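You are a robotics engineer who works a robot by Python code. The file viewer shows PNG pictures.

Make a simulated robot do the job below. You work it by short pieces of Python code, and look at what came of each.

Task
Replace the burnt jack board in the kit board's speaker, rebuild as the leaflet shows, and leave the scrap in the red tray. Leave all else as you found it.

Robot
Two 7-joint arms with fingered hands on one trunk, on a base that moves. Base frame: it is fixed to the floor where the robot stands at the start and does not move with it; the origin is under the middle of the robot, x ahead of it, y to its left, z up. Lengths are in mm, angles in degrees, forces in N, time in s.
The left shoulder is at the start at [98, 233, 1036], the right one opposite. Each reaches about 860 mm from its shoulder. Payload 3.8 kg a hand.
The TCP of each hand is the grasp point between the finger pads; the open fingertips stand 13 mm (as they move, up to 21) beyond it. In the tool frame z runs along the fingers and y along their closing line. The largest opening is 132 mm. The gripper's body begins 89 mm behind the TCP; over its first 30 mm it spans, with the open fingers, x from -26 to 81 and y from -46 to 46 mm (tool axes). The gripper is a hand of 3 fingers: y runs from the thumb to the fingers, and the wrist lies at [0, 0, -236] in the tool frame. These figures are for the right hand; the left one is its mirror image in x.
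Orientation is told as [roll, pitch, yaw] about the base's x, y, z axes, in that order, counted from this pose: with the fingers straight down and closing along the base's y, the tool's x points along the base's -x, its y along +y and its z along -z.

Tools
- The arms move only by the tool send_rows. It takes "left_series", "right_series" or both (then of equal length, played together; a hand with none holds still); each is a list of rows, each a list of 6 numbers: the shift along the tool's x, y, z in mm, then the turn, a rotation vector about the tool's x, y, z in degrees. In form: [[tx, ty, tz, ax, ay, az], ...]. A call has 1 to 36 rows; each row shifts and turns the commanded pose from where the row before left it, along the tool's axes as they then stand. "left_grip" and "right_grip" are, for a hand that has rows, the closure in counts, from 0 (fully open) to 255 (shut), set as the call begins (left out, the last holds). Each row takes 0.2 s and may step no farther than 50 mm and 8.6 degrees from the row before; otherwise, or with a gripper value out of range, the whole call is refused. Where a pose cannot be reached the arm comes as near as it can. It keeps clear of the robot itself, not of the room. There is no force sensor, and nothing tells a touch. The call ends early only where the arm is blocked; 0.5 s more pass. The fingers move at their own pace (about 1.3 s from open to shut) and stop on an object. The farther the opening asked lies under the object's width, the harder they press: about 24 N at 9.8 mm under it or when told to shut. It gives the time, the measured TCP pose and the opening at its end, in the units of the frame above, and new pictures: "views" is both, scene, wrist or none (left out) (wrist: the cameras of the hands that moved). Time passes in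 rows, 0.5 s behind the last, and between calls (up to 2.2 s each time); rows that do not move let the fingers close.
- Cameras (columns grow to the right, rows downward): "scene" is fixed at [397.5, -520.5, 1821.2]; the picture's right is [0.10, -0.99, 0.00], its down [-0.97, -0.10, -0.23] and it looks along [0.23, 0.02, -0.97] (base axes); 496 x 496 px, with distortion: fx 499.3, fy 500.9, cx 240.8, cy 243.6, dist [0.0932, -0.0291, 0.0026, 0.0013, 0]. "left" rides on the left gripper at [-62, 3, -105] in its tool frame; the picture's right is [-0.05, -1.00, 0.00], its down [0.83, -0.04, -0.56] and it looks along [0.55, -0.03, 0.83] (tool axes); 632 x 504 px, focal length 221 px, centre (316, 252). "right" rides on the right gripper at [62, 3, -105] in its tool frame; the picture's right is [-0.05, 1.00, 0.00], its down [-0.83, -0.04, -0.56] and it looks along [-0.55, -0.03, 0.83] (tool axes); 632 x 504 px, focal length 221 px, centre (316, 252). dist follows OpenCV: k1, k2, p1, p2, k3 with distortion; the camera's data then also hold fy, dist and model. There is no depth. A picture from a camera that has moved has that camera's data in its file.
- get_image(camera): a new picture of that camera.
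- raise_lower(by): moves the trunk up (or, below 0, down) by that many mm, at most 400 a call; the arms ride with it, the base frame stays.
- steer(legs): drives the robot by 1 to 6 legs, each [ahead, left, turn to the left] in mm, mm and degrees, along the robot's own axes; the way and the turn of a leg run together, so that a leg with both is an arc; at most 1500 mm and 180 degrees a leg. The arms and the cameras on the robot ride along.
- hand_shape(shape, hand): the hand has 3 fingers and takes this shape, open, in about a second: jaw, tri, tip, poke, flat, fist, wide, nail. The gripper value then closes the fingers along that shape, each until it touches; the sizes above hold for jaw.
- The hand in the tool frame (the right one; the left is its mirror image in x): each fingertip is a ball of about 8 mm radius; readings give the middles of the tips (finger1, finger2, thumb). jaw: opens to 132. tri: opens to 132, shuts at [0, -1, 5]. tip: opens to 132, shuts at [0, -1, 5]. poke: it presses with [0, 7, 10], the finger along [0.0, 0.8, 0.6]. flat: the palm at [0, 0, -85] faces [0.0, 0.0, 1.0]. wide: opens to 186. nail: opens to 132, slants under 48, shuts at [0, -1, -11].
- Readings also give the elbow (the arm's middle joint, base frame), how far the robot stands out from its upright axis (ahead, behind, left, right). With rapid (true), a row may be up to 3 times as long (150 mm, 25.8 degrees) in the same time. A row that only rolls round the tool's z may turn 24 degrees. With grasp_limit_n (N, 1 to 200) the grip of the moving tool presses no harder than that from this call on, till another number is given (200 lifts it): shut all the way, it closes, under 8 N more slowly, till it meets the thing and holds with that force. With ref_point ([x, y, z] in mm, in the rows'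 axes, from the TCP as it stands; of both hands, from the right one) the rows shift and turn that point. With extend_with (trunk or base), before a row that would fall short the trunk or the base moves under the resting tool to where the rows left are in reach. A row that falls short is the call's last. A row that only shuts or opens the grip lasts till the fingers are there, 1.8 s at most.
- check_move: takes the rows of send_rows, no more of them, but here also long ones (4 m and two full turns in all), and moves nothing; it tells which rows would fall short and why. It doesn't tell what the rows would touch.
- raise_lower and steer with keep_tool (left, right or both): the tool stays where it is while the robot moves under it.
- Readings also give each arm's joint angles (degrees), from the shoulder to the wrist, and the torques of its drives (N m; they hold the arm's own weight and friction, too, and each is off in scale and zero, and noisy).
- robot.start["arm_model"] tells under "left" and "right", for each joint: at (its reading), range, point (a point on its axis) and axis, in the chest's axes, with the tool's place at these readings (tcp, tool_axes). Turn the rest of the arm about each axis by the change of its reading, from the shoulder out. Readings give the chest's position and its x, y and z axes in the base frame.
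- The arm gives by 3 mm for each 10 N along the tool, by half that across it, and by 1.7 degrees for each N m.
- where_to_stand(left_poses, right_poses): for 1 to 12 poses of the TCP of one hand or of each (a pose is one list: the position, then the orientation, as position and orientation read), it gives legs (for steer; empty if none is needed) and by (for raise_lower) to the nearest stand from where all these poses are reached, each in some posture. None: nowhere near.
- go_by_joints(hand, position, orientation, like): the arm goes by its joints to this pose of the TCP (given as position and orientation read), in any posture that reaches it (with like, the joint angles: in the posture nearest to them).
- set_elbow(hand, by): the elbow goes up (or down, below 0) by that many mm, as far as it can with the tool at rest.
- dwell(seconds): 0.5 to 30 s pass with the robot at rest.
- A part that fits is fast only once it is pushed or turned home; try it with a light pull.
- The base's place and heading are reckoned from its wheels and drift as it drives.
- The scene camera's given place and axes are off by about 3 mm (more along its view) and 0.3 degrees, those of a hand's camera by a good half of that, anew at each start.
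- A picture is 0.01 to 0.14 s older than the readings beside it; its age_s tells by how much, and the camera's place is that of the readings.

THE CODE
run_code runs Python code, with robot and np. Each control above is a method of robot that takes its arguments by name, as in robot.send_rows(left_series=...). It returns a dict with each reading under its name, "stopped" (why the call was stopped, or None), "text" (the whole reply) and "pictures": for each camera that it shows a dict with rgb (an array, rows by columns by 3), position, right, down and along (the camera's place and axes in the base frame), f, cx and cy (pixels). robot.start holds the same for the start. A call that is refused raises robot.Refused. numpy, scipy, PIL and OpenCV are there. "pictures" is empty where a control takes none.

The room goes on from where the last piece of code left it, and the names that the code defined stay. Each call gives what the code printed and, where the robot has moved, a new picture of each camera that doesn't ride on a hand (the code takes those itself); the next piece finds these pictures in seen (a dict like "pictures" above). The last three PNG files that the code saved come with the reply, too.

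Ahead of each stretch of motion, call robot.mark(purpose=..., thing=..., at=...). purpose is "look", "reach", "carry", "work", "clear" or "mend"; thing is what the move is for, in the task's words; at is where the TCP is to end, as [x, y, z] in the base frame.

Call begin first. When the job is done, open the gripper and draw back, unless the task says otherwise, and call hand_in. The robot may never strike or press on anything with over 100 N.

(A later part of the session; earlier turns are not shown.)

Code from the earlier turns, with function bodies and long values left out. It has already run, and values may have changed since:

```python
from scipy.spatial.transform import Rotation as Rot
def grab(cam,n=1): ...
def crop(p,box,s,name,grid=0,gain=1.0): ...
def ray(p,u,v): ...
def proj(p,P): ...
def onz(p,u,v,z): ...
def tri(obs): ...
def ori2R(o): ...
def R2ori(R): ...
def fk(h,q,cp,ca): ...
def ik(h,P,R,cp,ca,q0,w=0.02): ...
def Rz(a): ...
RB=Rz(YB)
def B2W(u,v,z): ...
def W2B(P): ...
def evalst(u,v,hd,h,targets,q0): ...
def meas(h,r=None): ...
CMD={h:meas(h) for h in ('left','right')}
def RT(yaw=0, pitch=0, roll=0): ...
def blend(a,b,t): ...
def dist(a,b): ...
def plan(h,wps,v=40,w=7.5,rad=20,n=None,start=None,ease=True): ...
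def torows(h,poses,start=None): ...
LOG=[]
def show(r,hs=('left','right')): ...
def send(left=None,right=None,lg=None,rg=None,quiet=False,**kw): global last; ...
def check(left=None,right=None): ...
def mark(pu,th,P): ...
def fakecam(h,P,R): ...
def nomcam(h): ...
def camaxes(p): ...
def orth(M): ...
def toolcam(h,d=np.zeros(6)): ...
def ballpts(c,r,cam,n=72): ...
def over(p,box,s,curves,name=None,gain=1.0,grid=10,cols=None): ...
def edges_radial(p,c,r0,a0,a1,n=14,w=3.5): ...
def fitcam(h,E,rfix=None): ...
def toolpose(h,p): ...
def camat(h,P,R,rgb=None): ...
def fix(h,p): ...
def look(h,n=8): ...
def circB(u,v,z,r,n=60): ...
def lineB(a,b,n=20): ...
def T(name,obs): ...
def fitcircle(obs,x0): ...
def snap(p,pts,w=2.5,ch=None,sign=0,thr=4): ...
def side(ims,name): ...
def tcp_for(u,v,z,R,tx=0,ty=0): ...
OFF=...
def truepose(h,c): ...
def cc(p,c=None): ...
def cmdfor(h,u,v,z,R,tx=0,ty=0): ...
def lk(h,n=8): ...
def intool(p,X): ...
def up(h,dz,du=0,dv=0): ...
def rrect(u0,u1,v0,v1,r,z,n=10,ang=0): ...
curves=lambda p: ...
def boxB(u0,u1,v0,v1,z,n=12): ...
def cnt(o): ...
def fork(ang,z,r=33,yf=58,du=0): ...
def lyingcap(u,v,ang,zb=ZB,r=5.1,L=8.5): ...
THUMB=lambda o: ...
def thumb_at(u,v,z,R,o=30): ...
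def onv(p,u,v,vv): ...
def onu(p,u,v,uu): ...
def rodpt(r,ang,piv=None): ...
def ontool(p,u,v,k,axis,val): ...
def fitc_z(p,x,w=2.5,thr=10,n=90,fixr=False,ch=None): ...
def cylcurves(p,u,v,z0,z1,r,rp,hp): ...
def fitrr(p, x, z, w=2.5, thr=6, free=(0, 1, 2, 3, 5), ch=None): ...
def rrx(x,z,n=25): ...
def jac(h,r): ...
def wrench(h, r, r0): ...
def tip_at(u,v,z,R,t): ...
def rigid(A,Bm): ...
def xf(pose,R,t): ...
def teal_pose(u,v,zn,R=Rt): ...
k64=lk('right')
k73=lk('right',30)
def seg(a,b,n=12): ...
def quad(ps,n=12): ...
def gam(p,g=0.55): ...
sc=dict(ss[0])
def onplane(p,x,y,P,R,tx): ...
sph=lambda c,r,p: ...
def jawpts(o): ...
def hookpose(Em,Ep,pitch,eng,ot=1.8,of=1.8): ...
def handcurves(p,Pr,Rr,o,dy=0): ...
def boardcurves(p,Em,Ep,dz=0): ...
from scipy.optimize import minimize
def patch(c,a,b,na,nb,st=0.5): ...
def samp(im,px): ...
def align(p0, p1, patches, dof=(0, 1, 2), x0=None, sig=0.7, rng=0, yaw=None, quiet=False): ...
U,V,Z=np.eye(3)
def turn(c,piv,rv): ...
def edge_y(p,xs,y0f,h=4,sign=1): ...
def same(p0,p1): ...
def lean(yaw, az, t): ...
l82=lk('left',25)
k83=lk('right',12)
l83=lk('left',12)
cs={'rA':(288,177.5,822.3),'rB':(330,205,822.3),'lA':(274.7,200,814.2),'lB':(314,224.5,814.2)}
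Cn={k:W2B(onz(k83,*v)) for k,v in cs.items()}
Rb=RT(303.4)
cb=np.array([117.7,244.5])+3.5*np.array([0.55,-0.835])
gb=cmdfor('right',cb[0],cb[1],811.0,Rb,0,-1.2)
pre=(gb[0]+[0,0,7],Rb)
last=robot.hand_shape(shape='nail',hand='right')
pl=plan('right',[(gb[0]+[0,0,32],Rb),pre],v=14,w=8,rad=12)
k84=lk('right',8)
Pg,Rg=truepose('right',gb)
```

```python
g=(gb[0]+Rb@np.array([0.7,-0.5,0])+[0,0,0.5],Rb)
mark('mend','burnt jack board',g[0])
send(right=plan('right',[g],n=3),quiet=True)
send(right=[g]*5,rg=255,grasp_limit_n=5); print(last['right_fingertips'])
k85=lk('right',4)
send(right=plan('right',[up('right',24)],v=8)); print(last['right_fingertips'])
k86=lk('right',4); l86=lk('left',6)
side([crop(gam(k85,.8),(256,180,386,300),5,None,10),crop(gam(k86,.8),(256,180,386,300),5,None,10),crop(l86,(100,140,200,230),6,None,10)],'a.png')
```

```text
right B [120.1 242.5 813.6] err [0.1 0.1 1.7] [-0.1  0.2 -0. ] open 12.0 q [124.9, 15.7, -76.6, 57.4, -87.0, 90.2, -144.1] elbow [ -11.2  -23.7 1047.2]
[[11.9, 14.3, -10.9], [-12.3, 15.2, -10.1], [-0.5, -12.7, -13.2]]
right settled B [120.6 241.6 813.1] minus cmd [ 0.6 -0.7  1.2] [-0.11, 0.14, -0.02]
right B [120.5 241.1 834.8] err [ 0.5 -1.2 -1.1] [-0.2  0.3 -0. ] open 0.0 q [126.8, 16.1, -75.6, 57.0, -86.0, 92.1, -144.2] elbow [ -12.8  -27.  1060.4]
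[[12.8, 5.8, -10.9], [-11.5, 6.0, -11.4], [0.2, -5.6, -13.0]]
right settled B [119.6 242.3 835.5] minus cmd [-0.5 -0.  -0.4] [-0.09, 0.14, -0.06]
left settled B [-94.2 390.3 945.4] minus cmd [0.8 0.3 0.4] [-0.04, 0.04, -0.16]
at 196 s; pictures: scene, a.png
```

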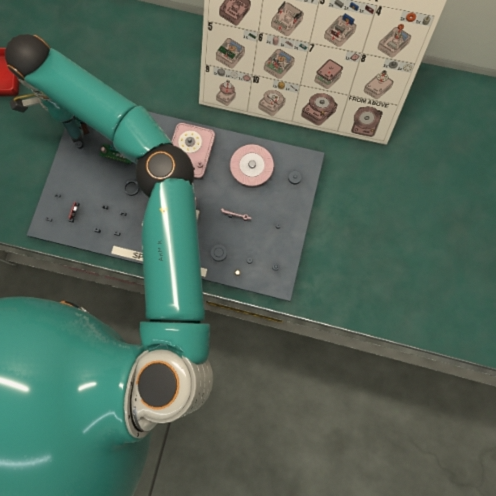

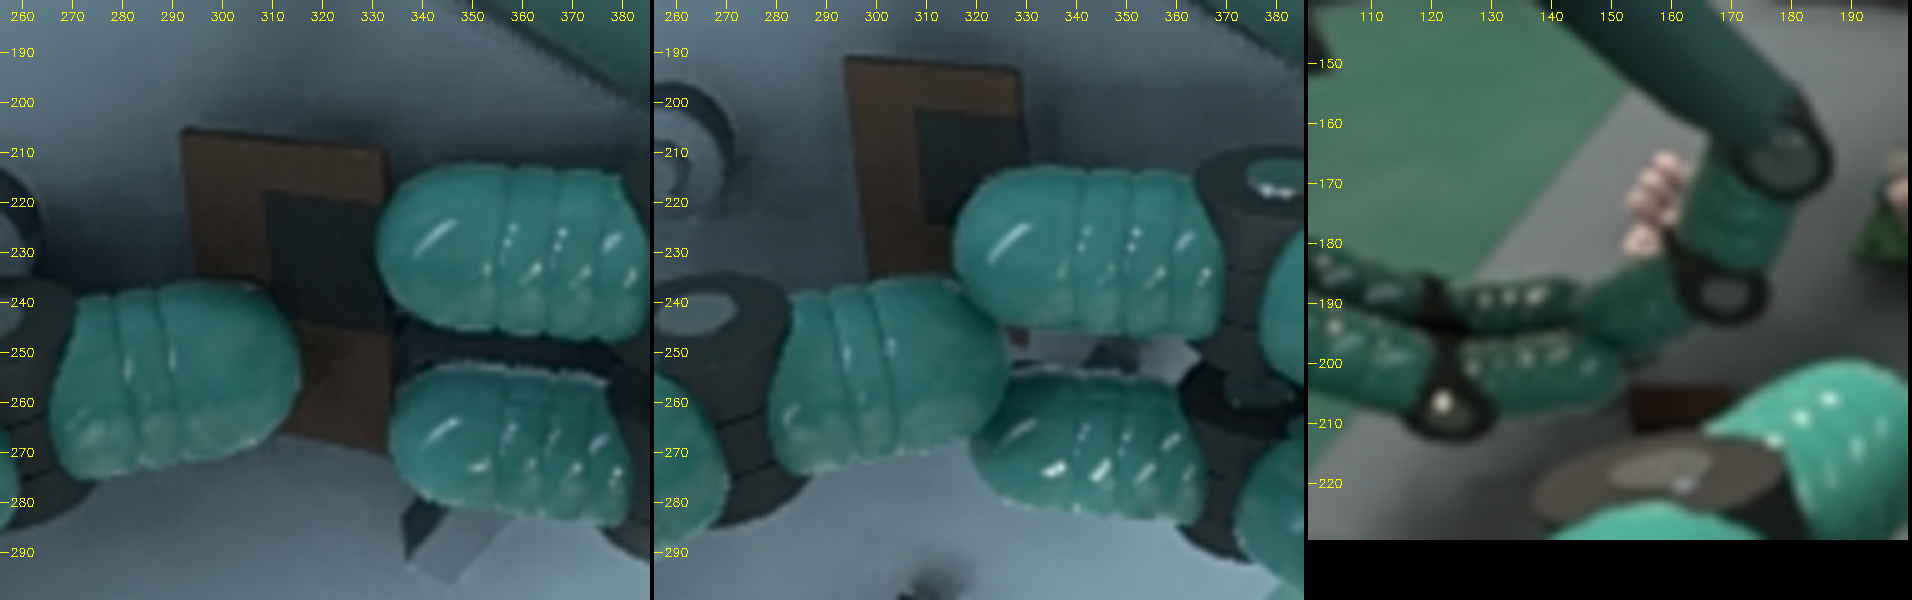

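```python
A_=W2B(onz(k86,293.7,191,814.2)); B_=W2B(onz(k86,329,193.3,822.3)); C_=W2B(onz(k86,330,248.3,822.3)); print(A_,B_,C_)
ax=(B_-C_)[:2]; ax/=np.linalg.norm(ax); mid=(A_+C_)[:2]/2
yaw=180+np.degrees(np.arctan2(ax[1],ax[0])); print(yaw,mid)
Rb=RT(yaw)@Rot.from_euler('x',4.0,degrees=True).as_matrix()
if (Rb@[0,-1,0])[2]>0: Rb=RT(yaw)@Rot.from_euler('x',-4.0,degrees=True).as_matrix()
cb=mid-2.6*ax
g=tip_at(cb[0],cb[1],812.7,Rb,[0,-0.8,0]); 
nz_=(g[0]+RB@OFF['right'][0]+Rb@np.array([0,-16,-2.5]))[2]; g=(g[0]+[0,0,811.9-nz_],Rb)
print(W2B(g[0]),(Rb@[0,-16,-2.5])[2],(Rb@[0,17,-1])[2])
mark('mend','burnt jack board',g[0])
send(right=plan('right',[(g[0]+[0,0,16],Rb),(g[0]+[0,0,3],Rb),g],v=6,w=2,rad=3),rg=cnt(27),grasp_limit_n=20)
r0=last
k85=lk('right',4)
send(right=[g]*5,rg=255,grasp_limit_n=5); print(last['right_fingertips'])
k86=lk('right',4)
side([crop(gam(k85,.8),(226,180,386,300),5,None,10),crop(gam(k86,.8),(226,180,386,300),5,None,10)],'a.png')
```

```text
[ 96.7 252.  814.2] [113.5 263.5 822.3] [133.7 233.1 822.3]
303.5348750480367 [115.2 242.5]
[117.5 240.6 810.9] 1.3778065457435555 2.183424103909954
right B [119.3 238.  812.8] err [ 1.8 -2.6  1.9] [-0.   0.2  0.1] open 26.1 q [124.0, 19.7, -76.7, 65.9, -89.6, 86.9, -140.0] elbow [  -6.   -46.7 1048.2]
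right settled B [119.6 236.6 813.9] minus cmd [ 2.  -3.9  3. ] [-0.18, 0.18, 0.08]
right B [117.3 238.4 813.7] err [-0.2 -2.2  2.8] [-0.   0.   0.2] open 12.8 q [124.0, 19.8, -76.7, 66.2, -89.6, 86.9, -139.7] elbow [  -4.6  -46.1 1046.9]
[[12.1, 16.1, -10.8], [-12.6, 17.0, -9.9], [-0.5, -12.9, -12.9]]
right settled B [117.7 238.3 813.5] minus cmd [ 0.2 -2.3  2.5] [-0.04, 0.2, 0.16]
at 200 s; pictures: scene, a.png
```

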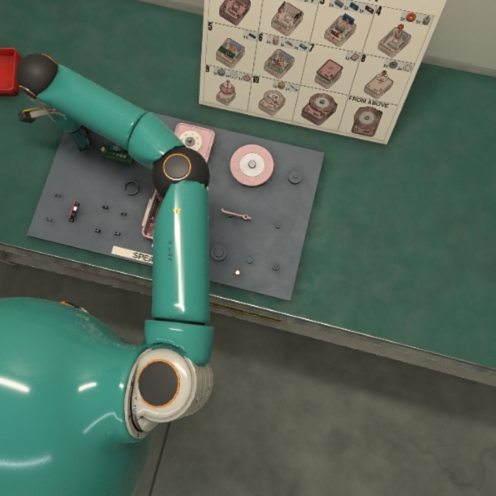

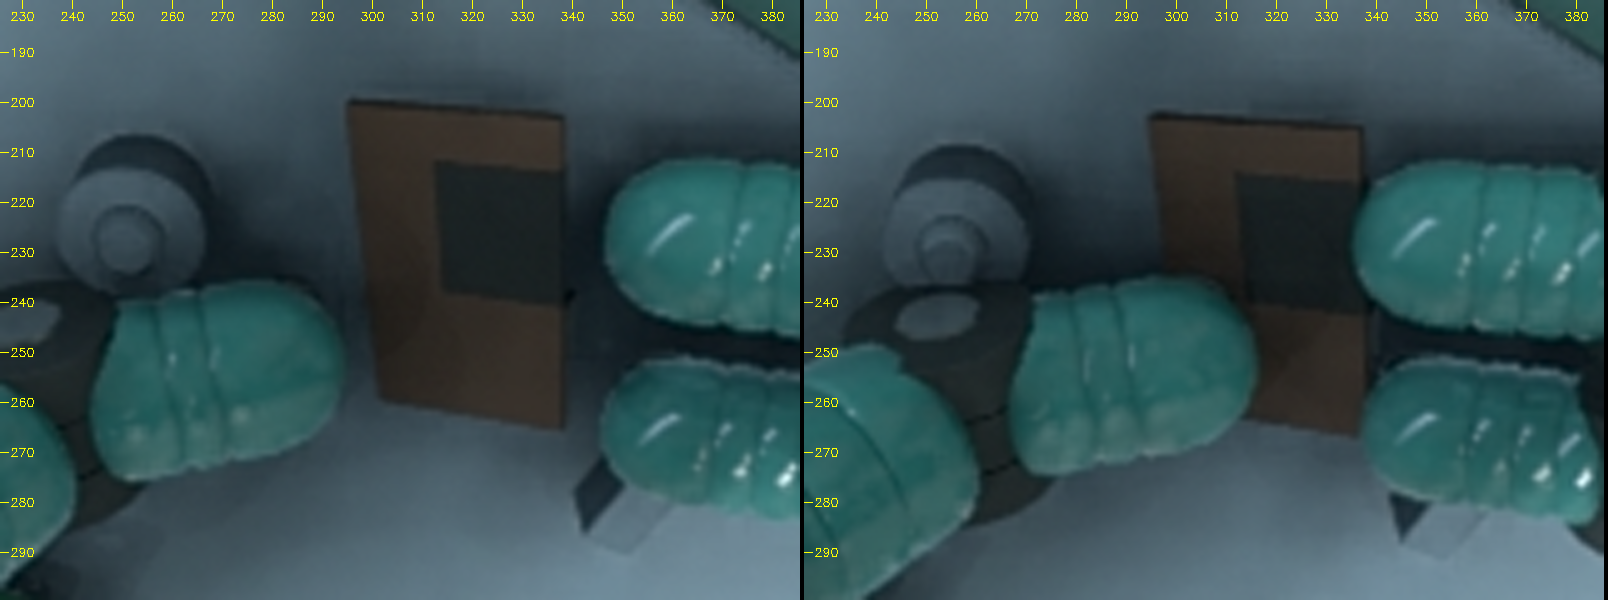

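```python
k86=lk('right',16); l86=lk('left',16)
T('round peg pin',[(k83,267.5,236.5),(k84,247.5,226)])
T('rect peg base',[(k84,336,276.5),(k83,348,213)])
pg=[patch((83.7,234,820),U,V,7,4),patch((148,221,816),U,V,5,5),patch((120,277.4,812.7),U,V,25,2,1),patch((146.4,160,822),U,V,10,10,1)]
for nm,k_ in (('k85',k85),('k86',k86)):
    print(nm); align(k84,k_,pg[:3],rng=3)
align(k83,k84,pg[:3],rng=2)
crop(gam(k86,.8),(146,120,486,380),4,'a.png',10)
crop(gam(l86,.7),(100,150,200,230),10,'b.png',10)
print(LOG[-1][0]['right_joint torques'],LOG[-2][0]['right_joint torques'],LOG[-3][0]['right_joint torques'],LOG[-4][0]['right_joint torques'],LOG[-6][0]['right_joint torques'])
print(wrench('right',LOG[-4][0],LOG[-6][0]),wrench('right',LOG[-5][0],LOG[-6][0]),wrench('right',LOG[-2][0],LOG[-6][0]),wrench('right',LOG[-1][0],LOG[-6][0]))
```

```text
right settled B [117.7 238.3 813.5] minus cmd [ 0.2 -2.3  2.5] [-0.04, 0.2, 0.16]
left settled B [-95.4 390.2 945.7] minus cmd [-0.4  0.2  0.7] [-0.02, 0.0, -0.11]
round peg pin [ 83.4 232.8 824. ] [0.3, 0.3]
rect peg base [147.  220.6 812.8] [0.4, 0.4]
k85
shift [-1.35, 1.81, -2.82] ncc [0.96, 0.98, 0.95]
k86
shift [0.48, 1.66, -1.97] ncc [0.91, 0.83, 0.94]
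shift [-0.08, 1.04, 3.54] ncc [0.71, 0.73, 0.83]
[14.75, 2.74, 4.66, 0.44, -0.09, -1.05, 0.1] [15.26, 2.08, 5.22, 0.74, 0.58, -0.64, 0.08] [17.86, 5.19, 5.21, 0.24, 0.03, -0.03, 0.02] [15.53, 3.77, 4.23, -0.16, -0.15, -0.39, -0.01] [18.0, 5.09, 5.28, 0.43, 0.03, -0.07, 0.04]
[   3.     3.5   -5.6 -503.2  440.6   14.3] [   0.7    4.1   -5.  -497.   455.1  -24.2] [   0.3    5.2   -5.5 -323.6  448.1  -68.5] [  2.    5.   -7.7 -61.9  75.8 -61.9]
at 200 s; pictures: a.png, b.png
```

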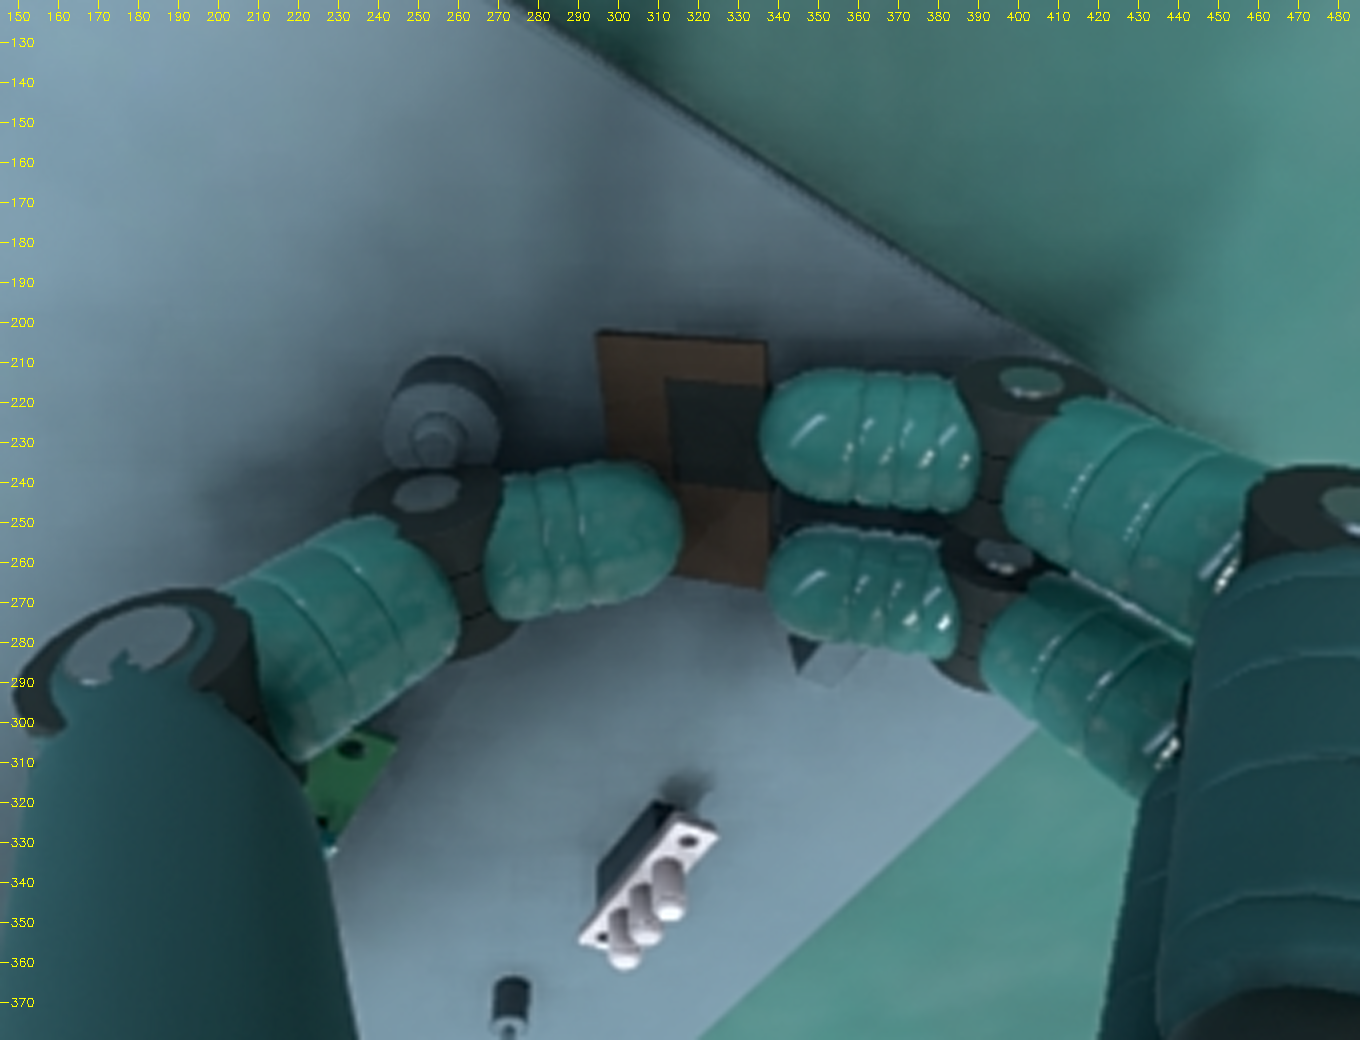

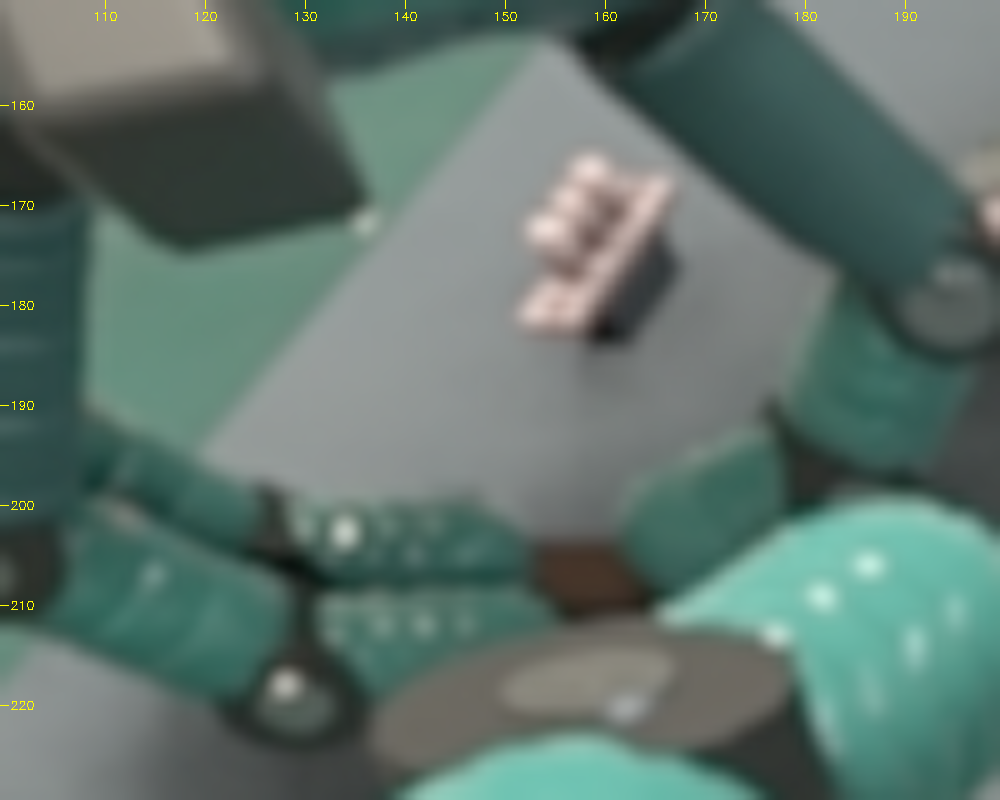

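```python
c=up('right',1.3,0,-1)
g=turn(c,(115,242,813),(0,0,20))
check(right=plan('right',[g],w=5))
mark('mend','burnt jack board',g[0])
send(right=plan('right',[g],w=5,start=c)); print(last['right_fingertips'])
k87=lk('right',4)
send(right=[up('right',1),up('right',1.5)],rg=cnt(27),grasp_limit_n=20)
r0=last
k88=lk('right',6)
side([crop(gam(k87,.8),(226,170,386,300),5,None,10),crop(gam(k88,.8),(226,170,386,300),5,None,10)],'a.png')
```

```text
6 every row is in reach
right fingertips at the last pose, as now bent (base frame): [[842.0, -102.0, 824.0], [860.0, -118.0, 823.0], [831.0, -130.0, 824.0]]
right B [118.4 239.4 813. ] err [ 0.2 -1.2  0.8] [-0.1  0.1  0. ] open 10.6 q [123.6, 20.0, -76.0, 65.8, -89.0, 86.6, -160.2] elbow [  -7.9  -49.2 1044.5]
[[11.9, 13.4, -11.0], [-11.6, 13.9, -12.2], [-0.2, -9.5, -14.0]]
right settled B [119.2 239.7 813.4] minus cmd [ 1.  -0.8  1.2] [-0.09, 0.02, -0.18]
right B [118.3 239.3 812.9] err [ 0.1 -1.3 -0.8] [-0.1  0.1  0.1] open 24.7 q [123.6, 20.0, -76.0, 65.8, -89.0, 86.7, -160.2] elbow [  -7.9  -49.2 1044.5]
right settled B [119.1 239.7 813.2] minus cmd [ 0.9 -0.9 -0.6] [-0.12, 0.05, -0.1]
at 202 s; pictures: scene, a.png
```

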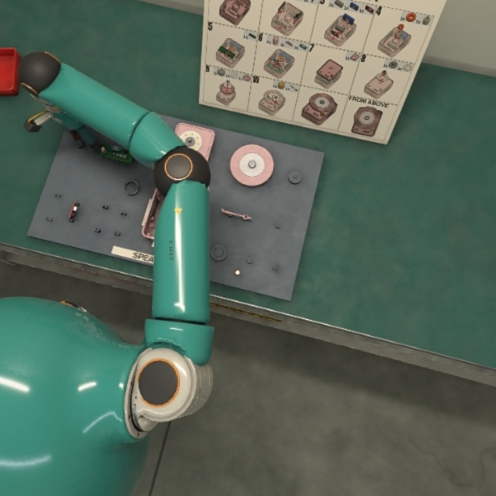

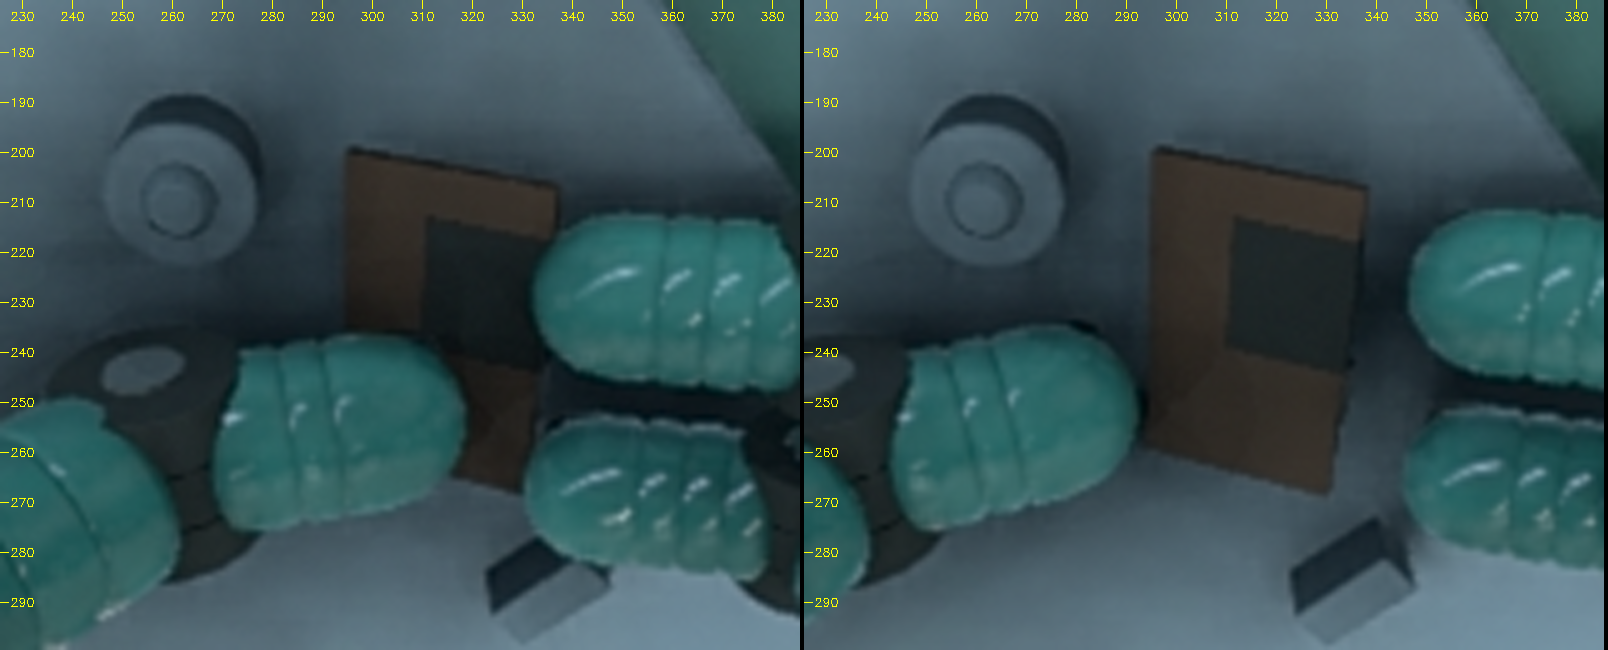

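```python
c=CMD['right']; g1=(c[0]+c[1]@np.array([0,-1.5,0]),c[1]); g=(np.r_[g1[0][:2],810.3],c[1])
mark('mend','burnt jack board',g[0])
send(right=[g1,blend(g1,g,0.6),g],quiet=True)
k89=lk('right',6); print(last['right_fingertips'],wrench('right',last,r0))
pg2=[patch((83.7,233,820),U,V,7,7),patch((148,226,816),U,V,5,8),patch((130,277.4,812.7),U,V,20,2,1)]
align(k88,k89,pg2,rng=2)
crop(gam(k89,.8),(226,170,386,300),6,'a.png',10)
```

```text
right settled B [117.5 238.  811.2] minus cmd [ 0.2 -1.4  0.9] [-0.18, -0.01, -0.19]
[[11.7, 21.7, -10.6], [-12.3, 21.2, -10.9], [-0.2, -23.0, -11.6]] [  -1.1   -2.1   -0.9  442.6 -309.8  -13.5]
shift [-0.04, -0.65, -1.38] ncc [0.98, 0.98, 0.83]
at 203 s; pictures: scene, a.png
```

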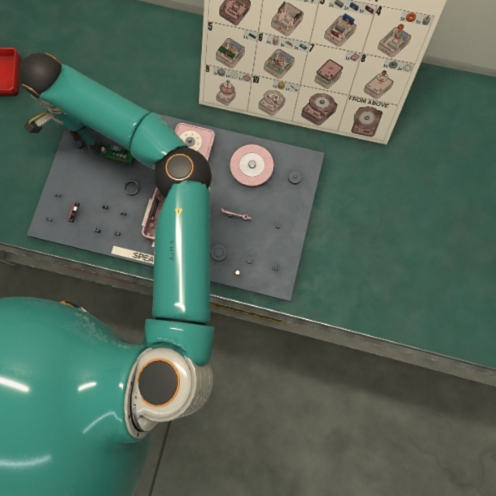

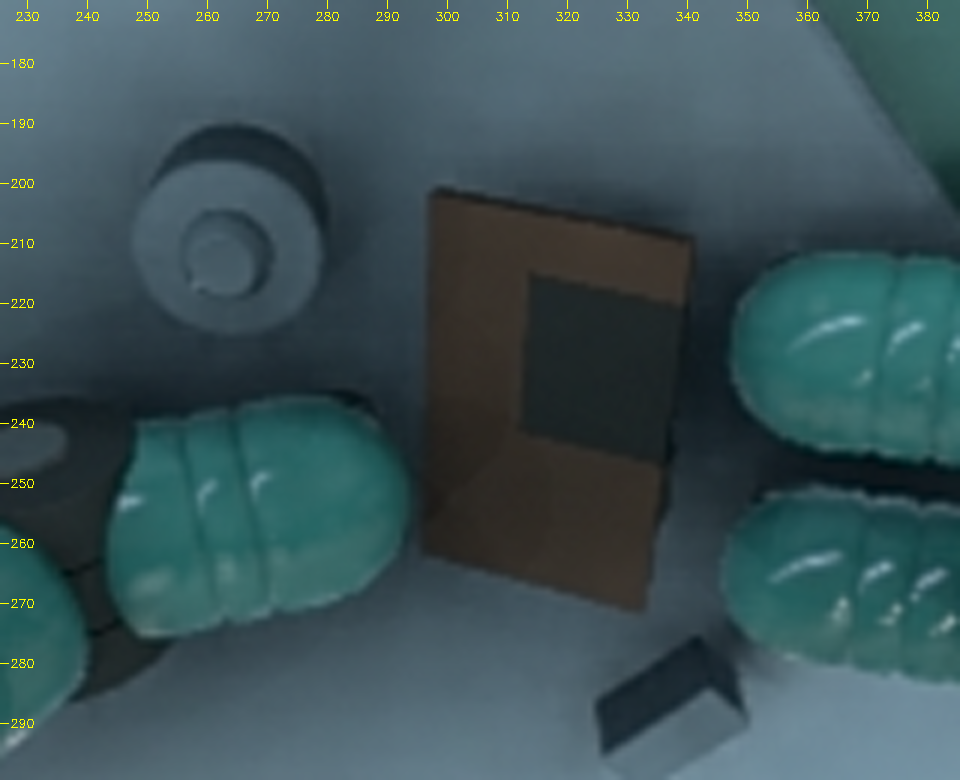

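```python
g=up('right',-0.8)
mark('mend','burnt jack board',g[0])
send(right=[g]*5,rg=255,grasp_limit_n=5); print(last['right_fingertips'])
k90=lk('right',6)
crop(gam(k90,.8),(226,170,386,300),6,'a.png',10)
```

```text
right B [118.7 238.9 810.5] err [ 1.4 -0.4  1. ] [-0.1  0.1  0.1] open 14.0 q [123.3, 20.1, -76.2, 66.1, -89.1, 86.5, -160.1] elbow [  -5.4  -52.9 1043.9]
[[11.9, 13.2, -10.9], [-11.3, 13.9, -10.9], [0.0, -18.6, -12.2]]
right settled B [117.8 237.6 811.2] minus cmd [ 0.5 -1.8  1.7] [-0.21, 0.0, -0.18]
at 206 s; pictures: scene, a.png
```

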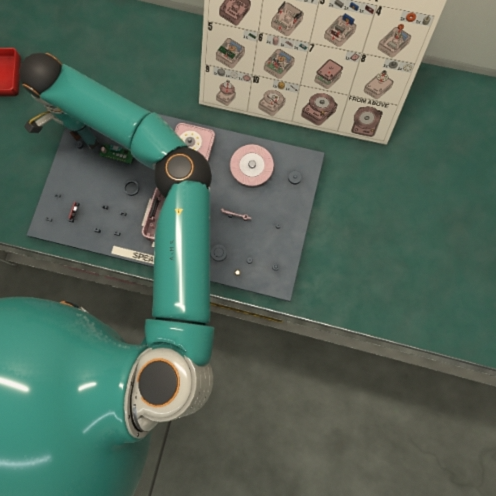

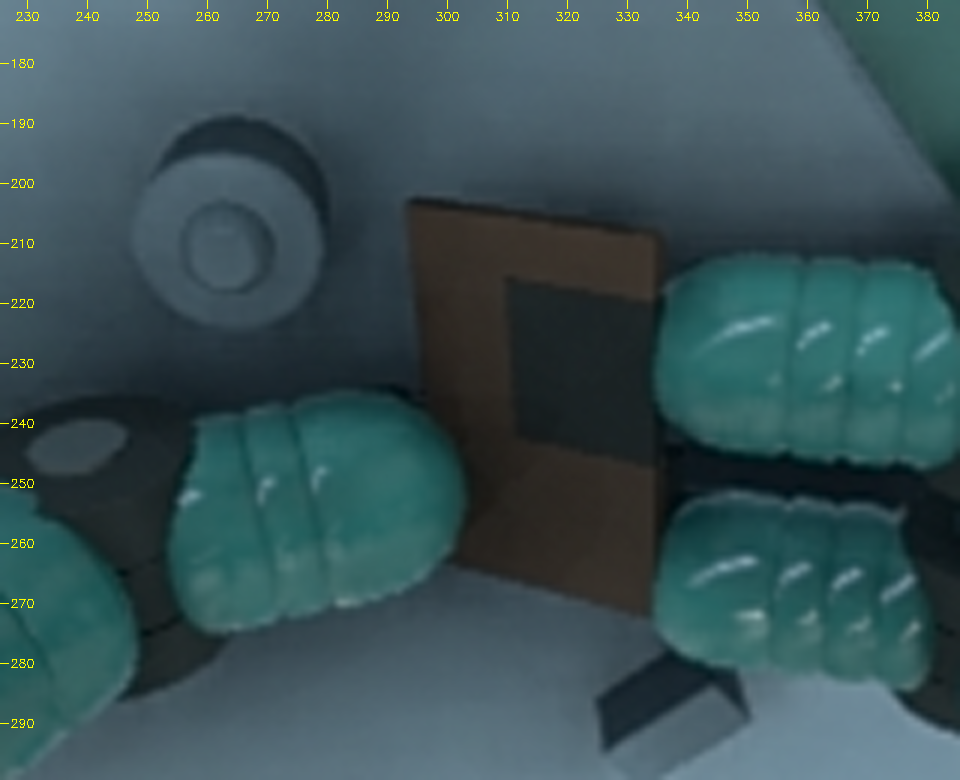

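```python
mark('mend','burnt jack board',up('right',24)[0])
send(right=plan('right',[up('right',24)],v=7)); print(last['right_fingertips'])
k91=lk('right',6); l91=lk('left',6)
side([crop(gam(k91,.8),(226,170,386,300),5,None,10),crop(gam(l91,.7),(100,150,200,230),8,None,10)],'a.png')
```

```text
right B [117.7 237.3 833. ] err [ 0.5 -2.1 -0.5] [-0.1  0.1  0.1] open 13.7 q [125.2, 20.6, -75.0, 66.0, -87.9, 88.3, -160.2] elbow [  -7.2  -48.4 1056.2]
[[11.9, 13.2, -10.9], [-11.3, 13.9, -10.9], [0.0, -18.6, -12.2]]
right settled B [117.8 239.2 834.6] minus cmd [ 0.5 -0.2  1.1] [-0.18, 0.03, -0.09]
left settled B [-93.4 389.  944.7] minus cmd [ 1.6 -1.  -0.3] [-0.01, 0.02, -0.1]
at 208 s; pictures: scene, a.png
```

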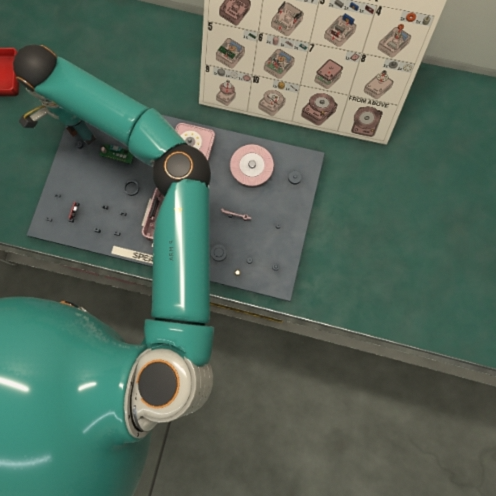

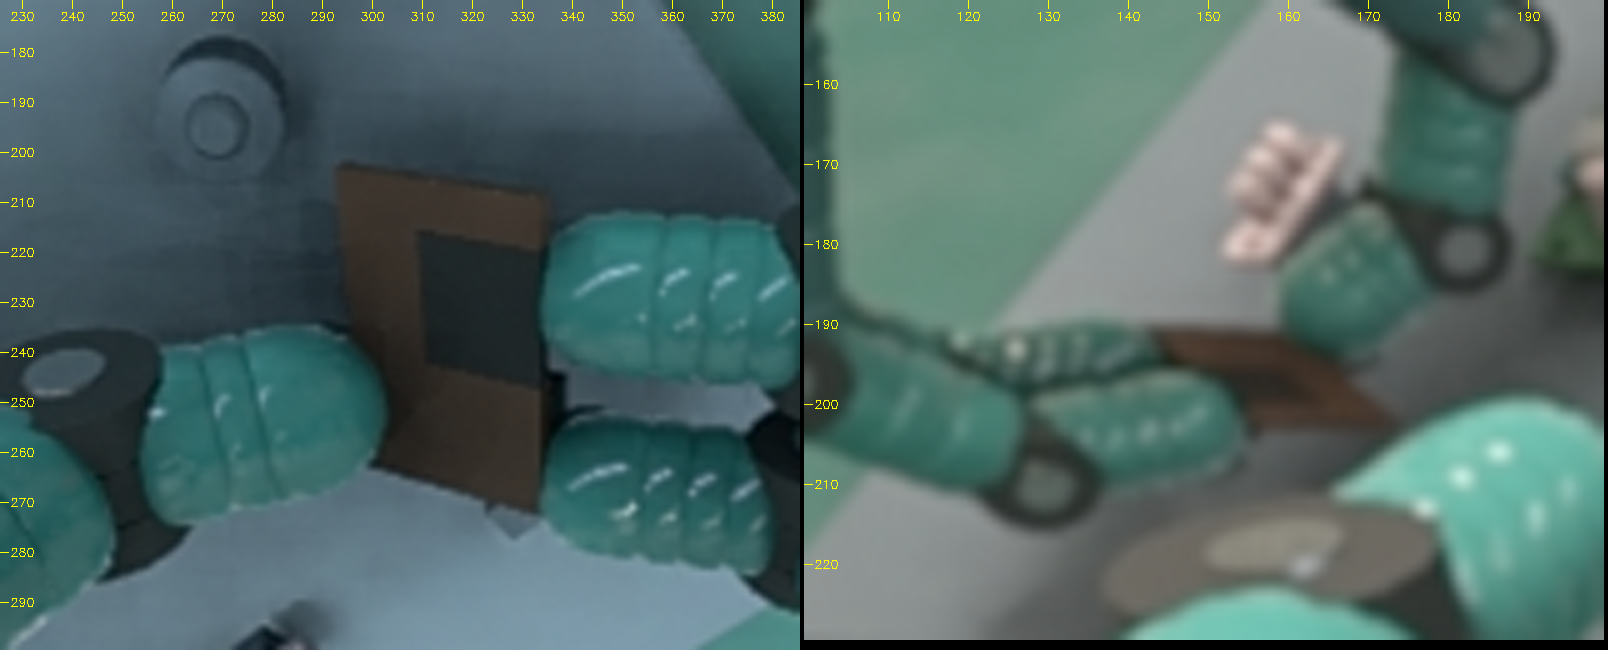

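```python
tr=np.array([[166,403.6],[258,431],[224.5,553],[132.7,526.4]]); 
def traydist(X):
    d=1e9
    for i in range(4):
        a,b=tr[i],tr[(i+1)%4]; t=np.clip((X[:2]-a)@(b-a)/((b-a)@(b-a)),0,1); h=np.linalg.norm(X[:2]-a-t*(b-a))
        d=min(d,np.hypot(h,max(X[2]-829,0)))
    return min(d,X[2]-803)
def nailballs(o):
    out=[]
    for x,s,y0 in ((12,1,8),(-12,1,8),(0,-1,9)):
        y=y0+o/2; k=[np.array([x,s*y,-11]),np.array([x,s*(y+21),-18]),np.array([x,s*(y/2+45),-43]),np.array([x,s*35,-90])]
        for i in range(3):
            for t in (0,.33,.66): out.append((k[i]+(k[i+1]-k[i])*t,[9.5,11,12.5][i]))
    out+=[(np.array([0,0,-110.]),45),(np.array([-14,-12,-2.]),1),(np.array([-14,9,-2.]),1)]
    return out
cp=np.array(last['chest position']); ca=np.array(last['chest axes']); qr=np.array(last['right_joint angles'])
res=[]
for yaw in (235,255,275,295):
  for t in (46,52):
    for u in (190,200,210):
      for v in (450,462,474):
        for z in (818,824,830):
            R=lean(yaw,226,t); P=B2W(u,v,z)
            cl=min(traydist(W2B(P+R@c))-r for o in (14,28) for c,r in nailballs(o))
            if cl>3: res.append((z,yaw,t,u,v,round(cl,1)))
for r in sorted(res)[:40]:
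    q,e=ik('right',B2W(r[3],r[4],r[0]),lean(r[1],226,r[2]),cp,ca,qr)
    if e<0.5 and q[3]>22: print(r,q.round())
```

```text
at 208 s; pictures: none, as the robot has not moved
```

```python
res=[]
for yaw in (215,235,255,275,295):
  for t in (44,50,56):
    for u in (180,190,200):
      for v in (440,450,462):
        R=lean(yaw,226,t); q,e=ik('right',B2W(u,v,828),R,cp,ca,qr)
        if e>0.5 or q[3]<24: continue
        for z in (816,820,824,828,832,836,840):
            P=B2W(u,v,z)
            cl=min(traydist(W2B(P+R@c))-r for o in (14,28) for c,r in nailballs(o))
            if cl>3: res.append((z,yaw,t,u,v,round(cl,1),q.round().tolist())); break
for r in sorted(res)[:15]: print(r)
```

```text
(836, 235, 44, 180, 450, np.float64(3.8), [120.0, -3.0, -67.0, 44.0, -124.0, 53.0, -66.0])
(836, 235, 44, 180, 462, np.float64(4.1), [122.0, -6.0, -71.0, 38.0, -119.0, 50.0, -67.0])
(836, 235, 44, 190, 462, np.float64(4.2), [124.0, -7.0, -73.0, 32.0, -113.0, 47.0, -71.0])
(836, 235, 44, 200, 462, np.float64(5.4), [126.0, -10.0, -76.0, 25.0, -106.0, 45.0, -77.0])
(836, 235, 50, 200, 462, np.float64(3.7), [118.0, -5.0, -66.0, 40.0, -130.0, 45.0, -66.0])
(840, 235, 44, 180, 440, np.float64(4.1), [117.0, -1.0, -65.0, 49.0, -128.0, 55.0, -65.0])
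(840, 235, 44, 190, 440, np.float64(3.6), [119.0, -1.0, -67.0, 45.0, -124.0, 53.0, -67.0])
(840, 235, 44, 190, 450, np.float64(6.5), [121.0, -4.0, -70.0, 40.0, -120.0, 50.0, -68.0])
(840, 235, 44, 200, 440, np.float64(3.3), [121.0, -2.0, -69.0, 41.0, -119.0, 50.0, -70.0])
(840, 235, 44, 200, 450, np.float64(5.6), [123.0, -5.0, -72.0, 35.0, -114.0, 48.0, -72.0])
(840, 235, 50, 180, 450, np.float64(5.9), [111.0, -2.0, -59.0, 53.0, -141.0, 54.0, -62.0])
(840, 235, 50, 180, 462, np.float64(6.6), [114.0, -4.0, -62.0, 48.0, -138.0, 51.0, -62.0])
(840, 235, 50, 190, 450, np.float64(4.9), [113.0, -2.0, -61.0, 50.0, -138.0, 51.0, -64.0])
(840, 235, 50, 190, 462, np.float64(6.3), [116.0, -4.0, -64.0, 44.0, -134.0, 48.0, -64.0])
(840, 235, 50, 200, 450, np.float64(4.3), [115.0, -2.0, -63.0, 46.0, -134.0, 49.0, -65.0])
at 208 s; pictures: none, as the robot has not moved
```

```python
def obj(x):
    yaw,az,t,u,v,z=x; R=lean(yaw,az,t); P=B2W(u,v,z)
    q,e=ik('right',P,R,cp,ca,np.array([126,-10,-76,25,-106,45,-77.]))
    cl=min(traydist(W2B(P+R@c))-r for o in (14,24) for c,r in nailballs(o))
    return z+8*max(0,3-cl)+5*e+1.0*max(0,26-q[3])
best=min((minimize(obj,x0,method='Nelder-Mead',options=dict(maxfev=250,initial_simplex=np.vstack([x0,x0+np.diag([8,5,2,5,5,-3])]))) for x0 in (np.array([235,226,44,197,460,836.]),np.array([222,226,42,185,455,834.]))),key=lambda s:s.fun)
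print(best.x,best.fun)
yaw,az,t,u,v,z=best.x; Rtray=lean(yaw,az,t); gt=(B2W(u,v,z+1.5),Rtray)
c=CMD['right']
pl=plan('right',[(B2W(140,300,858),blend(c,gt,0.4)[1]),(B2W(u-8,v-25,862),blend(c,gt,0.95)[1]),(B2W(u,v,z+16),Rtray),gt],v=20,w=5.5,rad=30)
check(right=pl)
print([round(min(traydist(W2B(P+R@c_))-r for c_,r in nailballs(14)),1) for P,R in pl])
```

```text
[236.3 222.6  44.2 199.7 460.9 831.4] 831.4360188652391
20 every row is in reach
right fingertips at the last pose, as now bent (base frame): [[960.0, 78.0, 851.0], [949.0, 64.0, 834.0], [932.0, 93.0, 838.0]]
[np.float64(32.1), np.float64(34.7), np.float64(37.4), np.float64(40.0), np.float64(42.6), np.float64(44.8), np.float64(46.6), np.float64(47.9), np.float64(48.5), np.float64(48.3), np.float64(48.1), np.float64(47.9), np.float64(38.1), np.float64(29.9), np.float64(22.3), np.float64(22.9), np.float64(23.8), np.float64(19.2), np.float64(10.1), np.float64(4.4)]
at 208 s; pictures: scene
```

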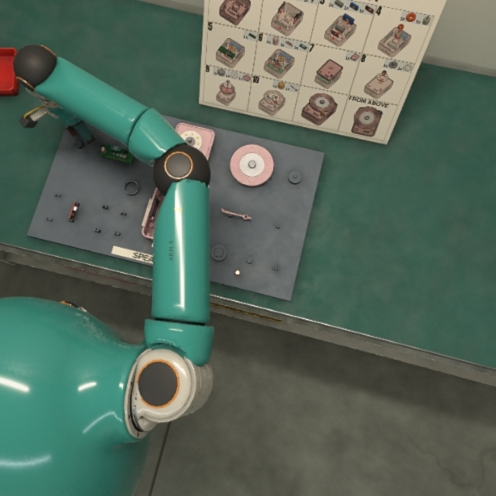

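```python
mark('carry','burnt jack board to the red tray',gt[0])
send(right=pl); print(last['right_fingertips'])
k92=lk('right',4)
crop(k92,(116,60,516,400),3,'a.png')
```

```text
right B [200.5 461.7 832.3] err [ 0.8  0.8 -0.6] [-0.2  0.1  0. ] open 13.7 q [125.7, -10.7, -72.8, 25.0, -112.9, 47.1, -75.9] elbow [ -82.9   99.8 1016.2]
[[11.9, 13.2, -10.9], [-11.3, 13.9, -10.9], [0.0, -18.6, -12.2]]
right settled B [200.6 459.3 832. ] minus cmd [ 0.9 -1.6 -0.9] [-0.13, -0.07, 0.03]
at 212 s; pictures: scene, a.png
```

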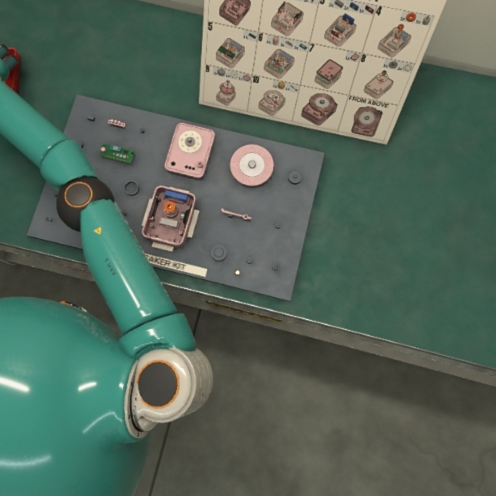

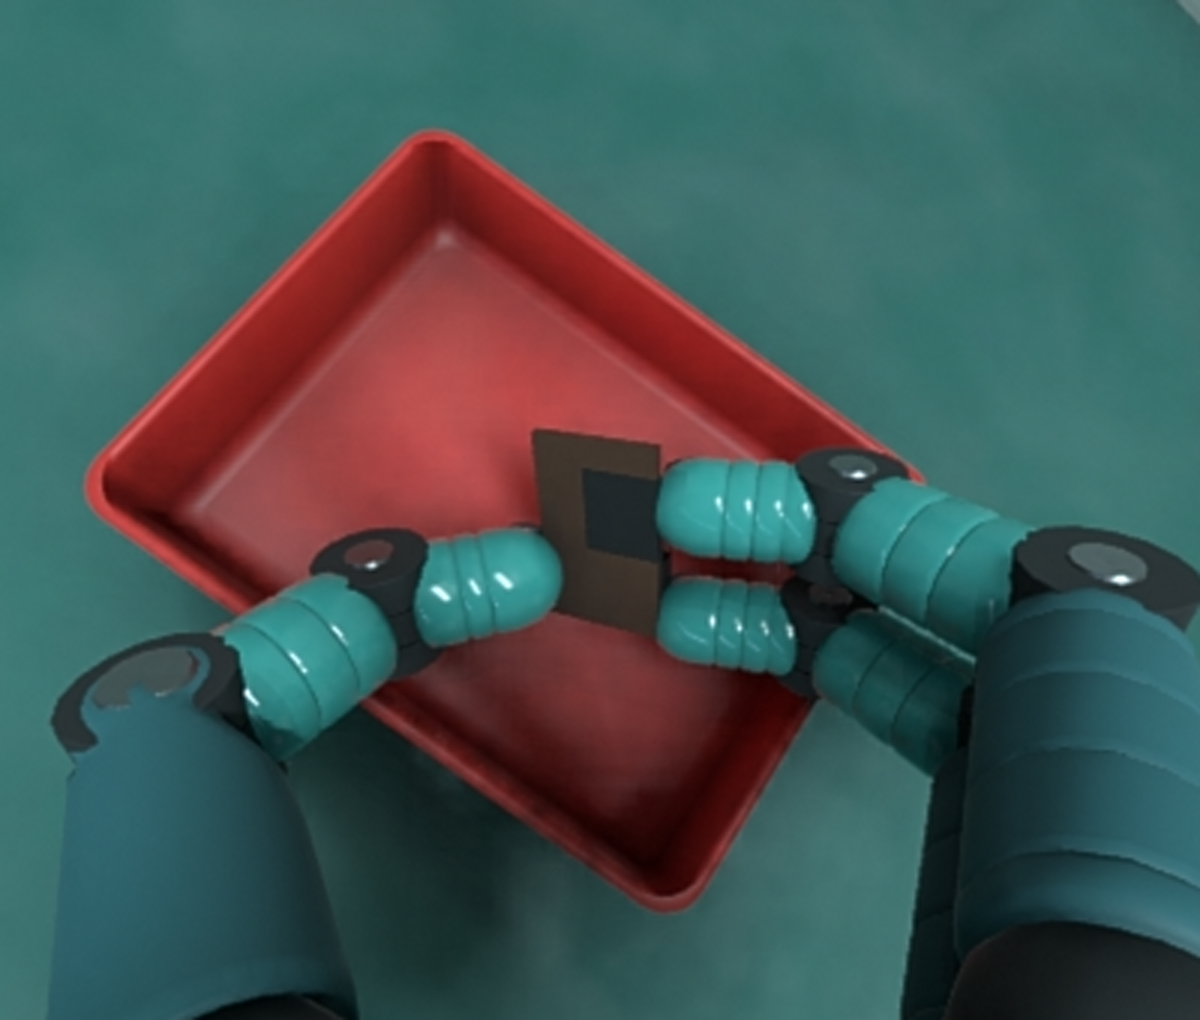

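```python
g=(B2W(186,444,872),lean(240,223,42))
mark('clear','burnt jack board',g[0])
send(right=[CMD['right']]*2+plan('right',[up('right',16,-2,-2),g],v=18,rad=8),rg=cnt(24))
k93=lk('right',4)
crop(k93,(116,60,516,400),3,'a.png')
for nm,p in (('l82',l82),('k73',k73)): pass
T('spare top +u',[(l82,279.3,185.8),(sc,76,202.5)])
T('spare top -u',[(l82,303.7,187.2),(sc,72.5,221)])
print(W2B(onz(l82,279.5,186,834.7)),W2B(onz(l82,303.6,187.3,834.7)),W2B(onz(l82,291,199,812.7)))
```

```text
right B [186.5 444.1 870.8] err [ 0.5  0.1 -1.2] [ 0.1 -0.   0.2] open 21.9 q [128.0, -1.5, -73.0, 41.4, -112.4, 54.7, -72.6] elbow [ -56.1   65.9 1039.1]
right settled B [186.3 443.  872.4] minus cmd [ 0.3 -1.   0.4] [0.15, 0.04, 0.23]
spare top +u [-39.5 187.8 829.8] [3.9, 3.9]
spare top -u [-77.2 184.1 826.4] [3.0, 3.0]
[-45.1 195.8 834.7] [-80.5 196.  834.7] [-61.2 197.5 812.7]
at 214 s; pictures: scene, a.png
```

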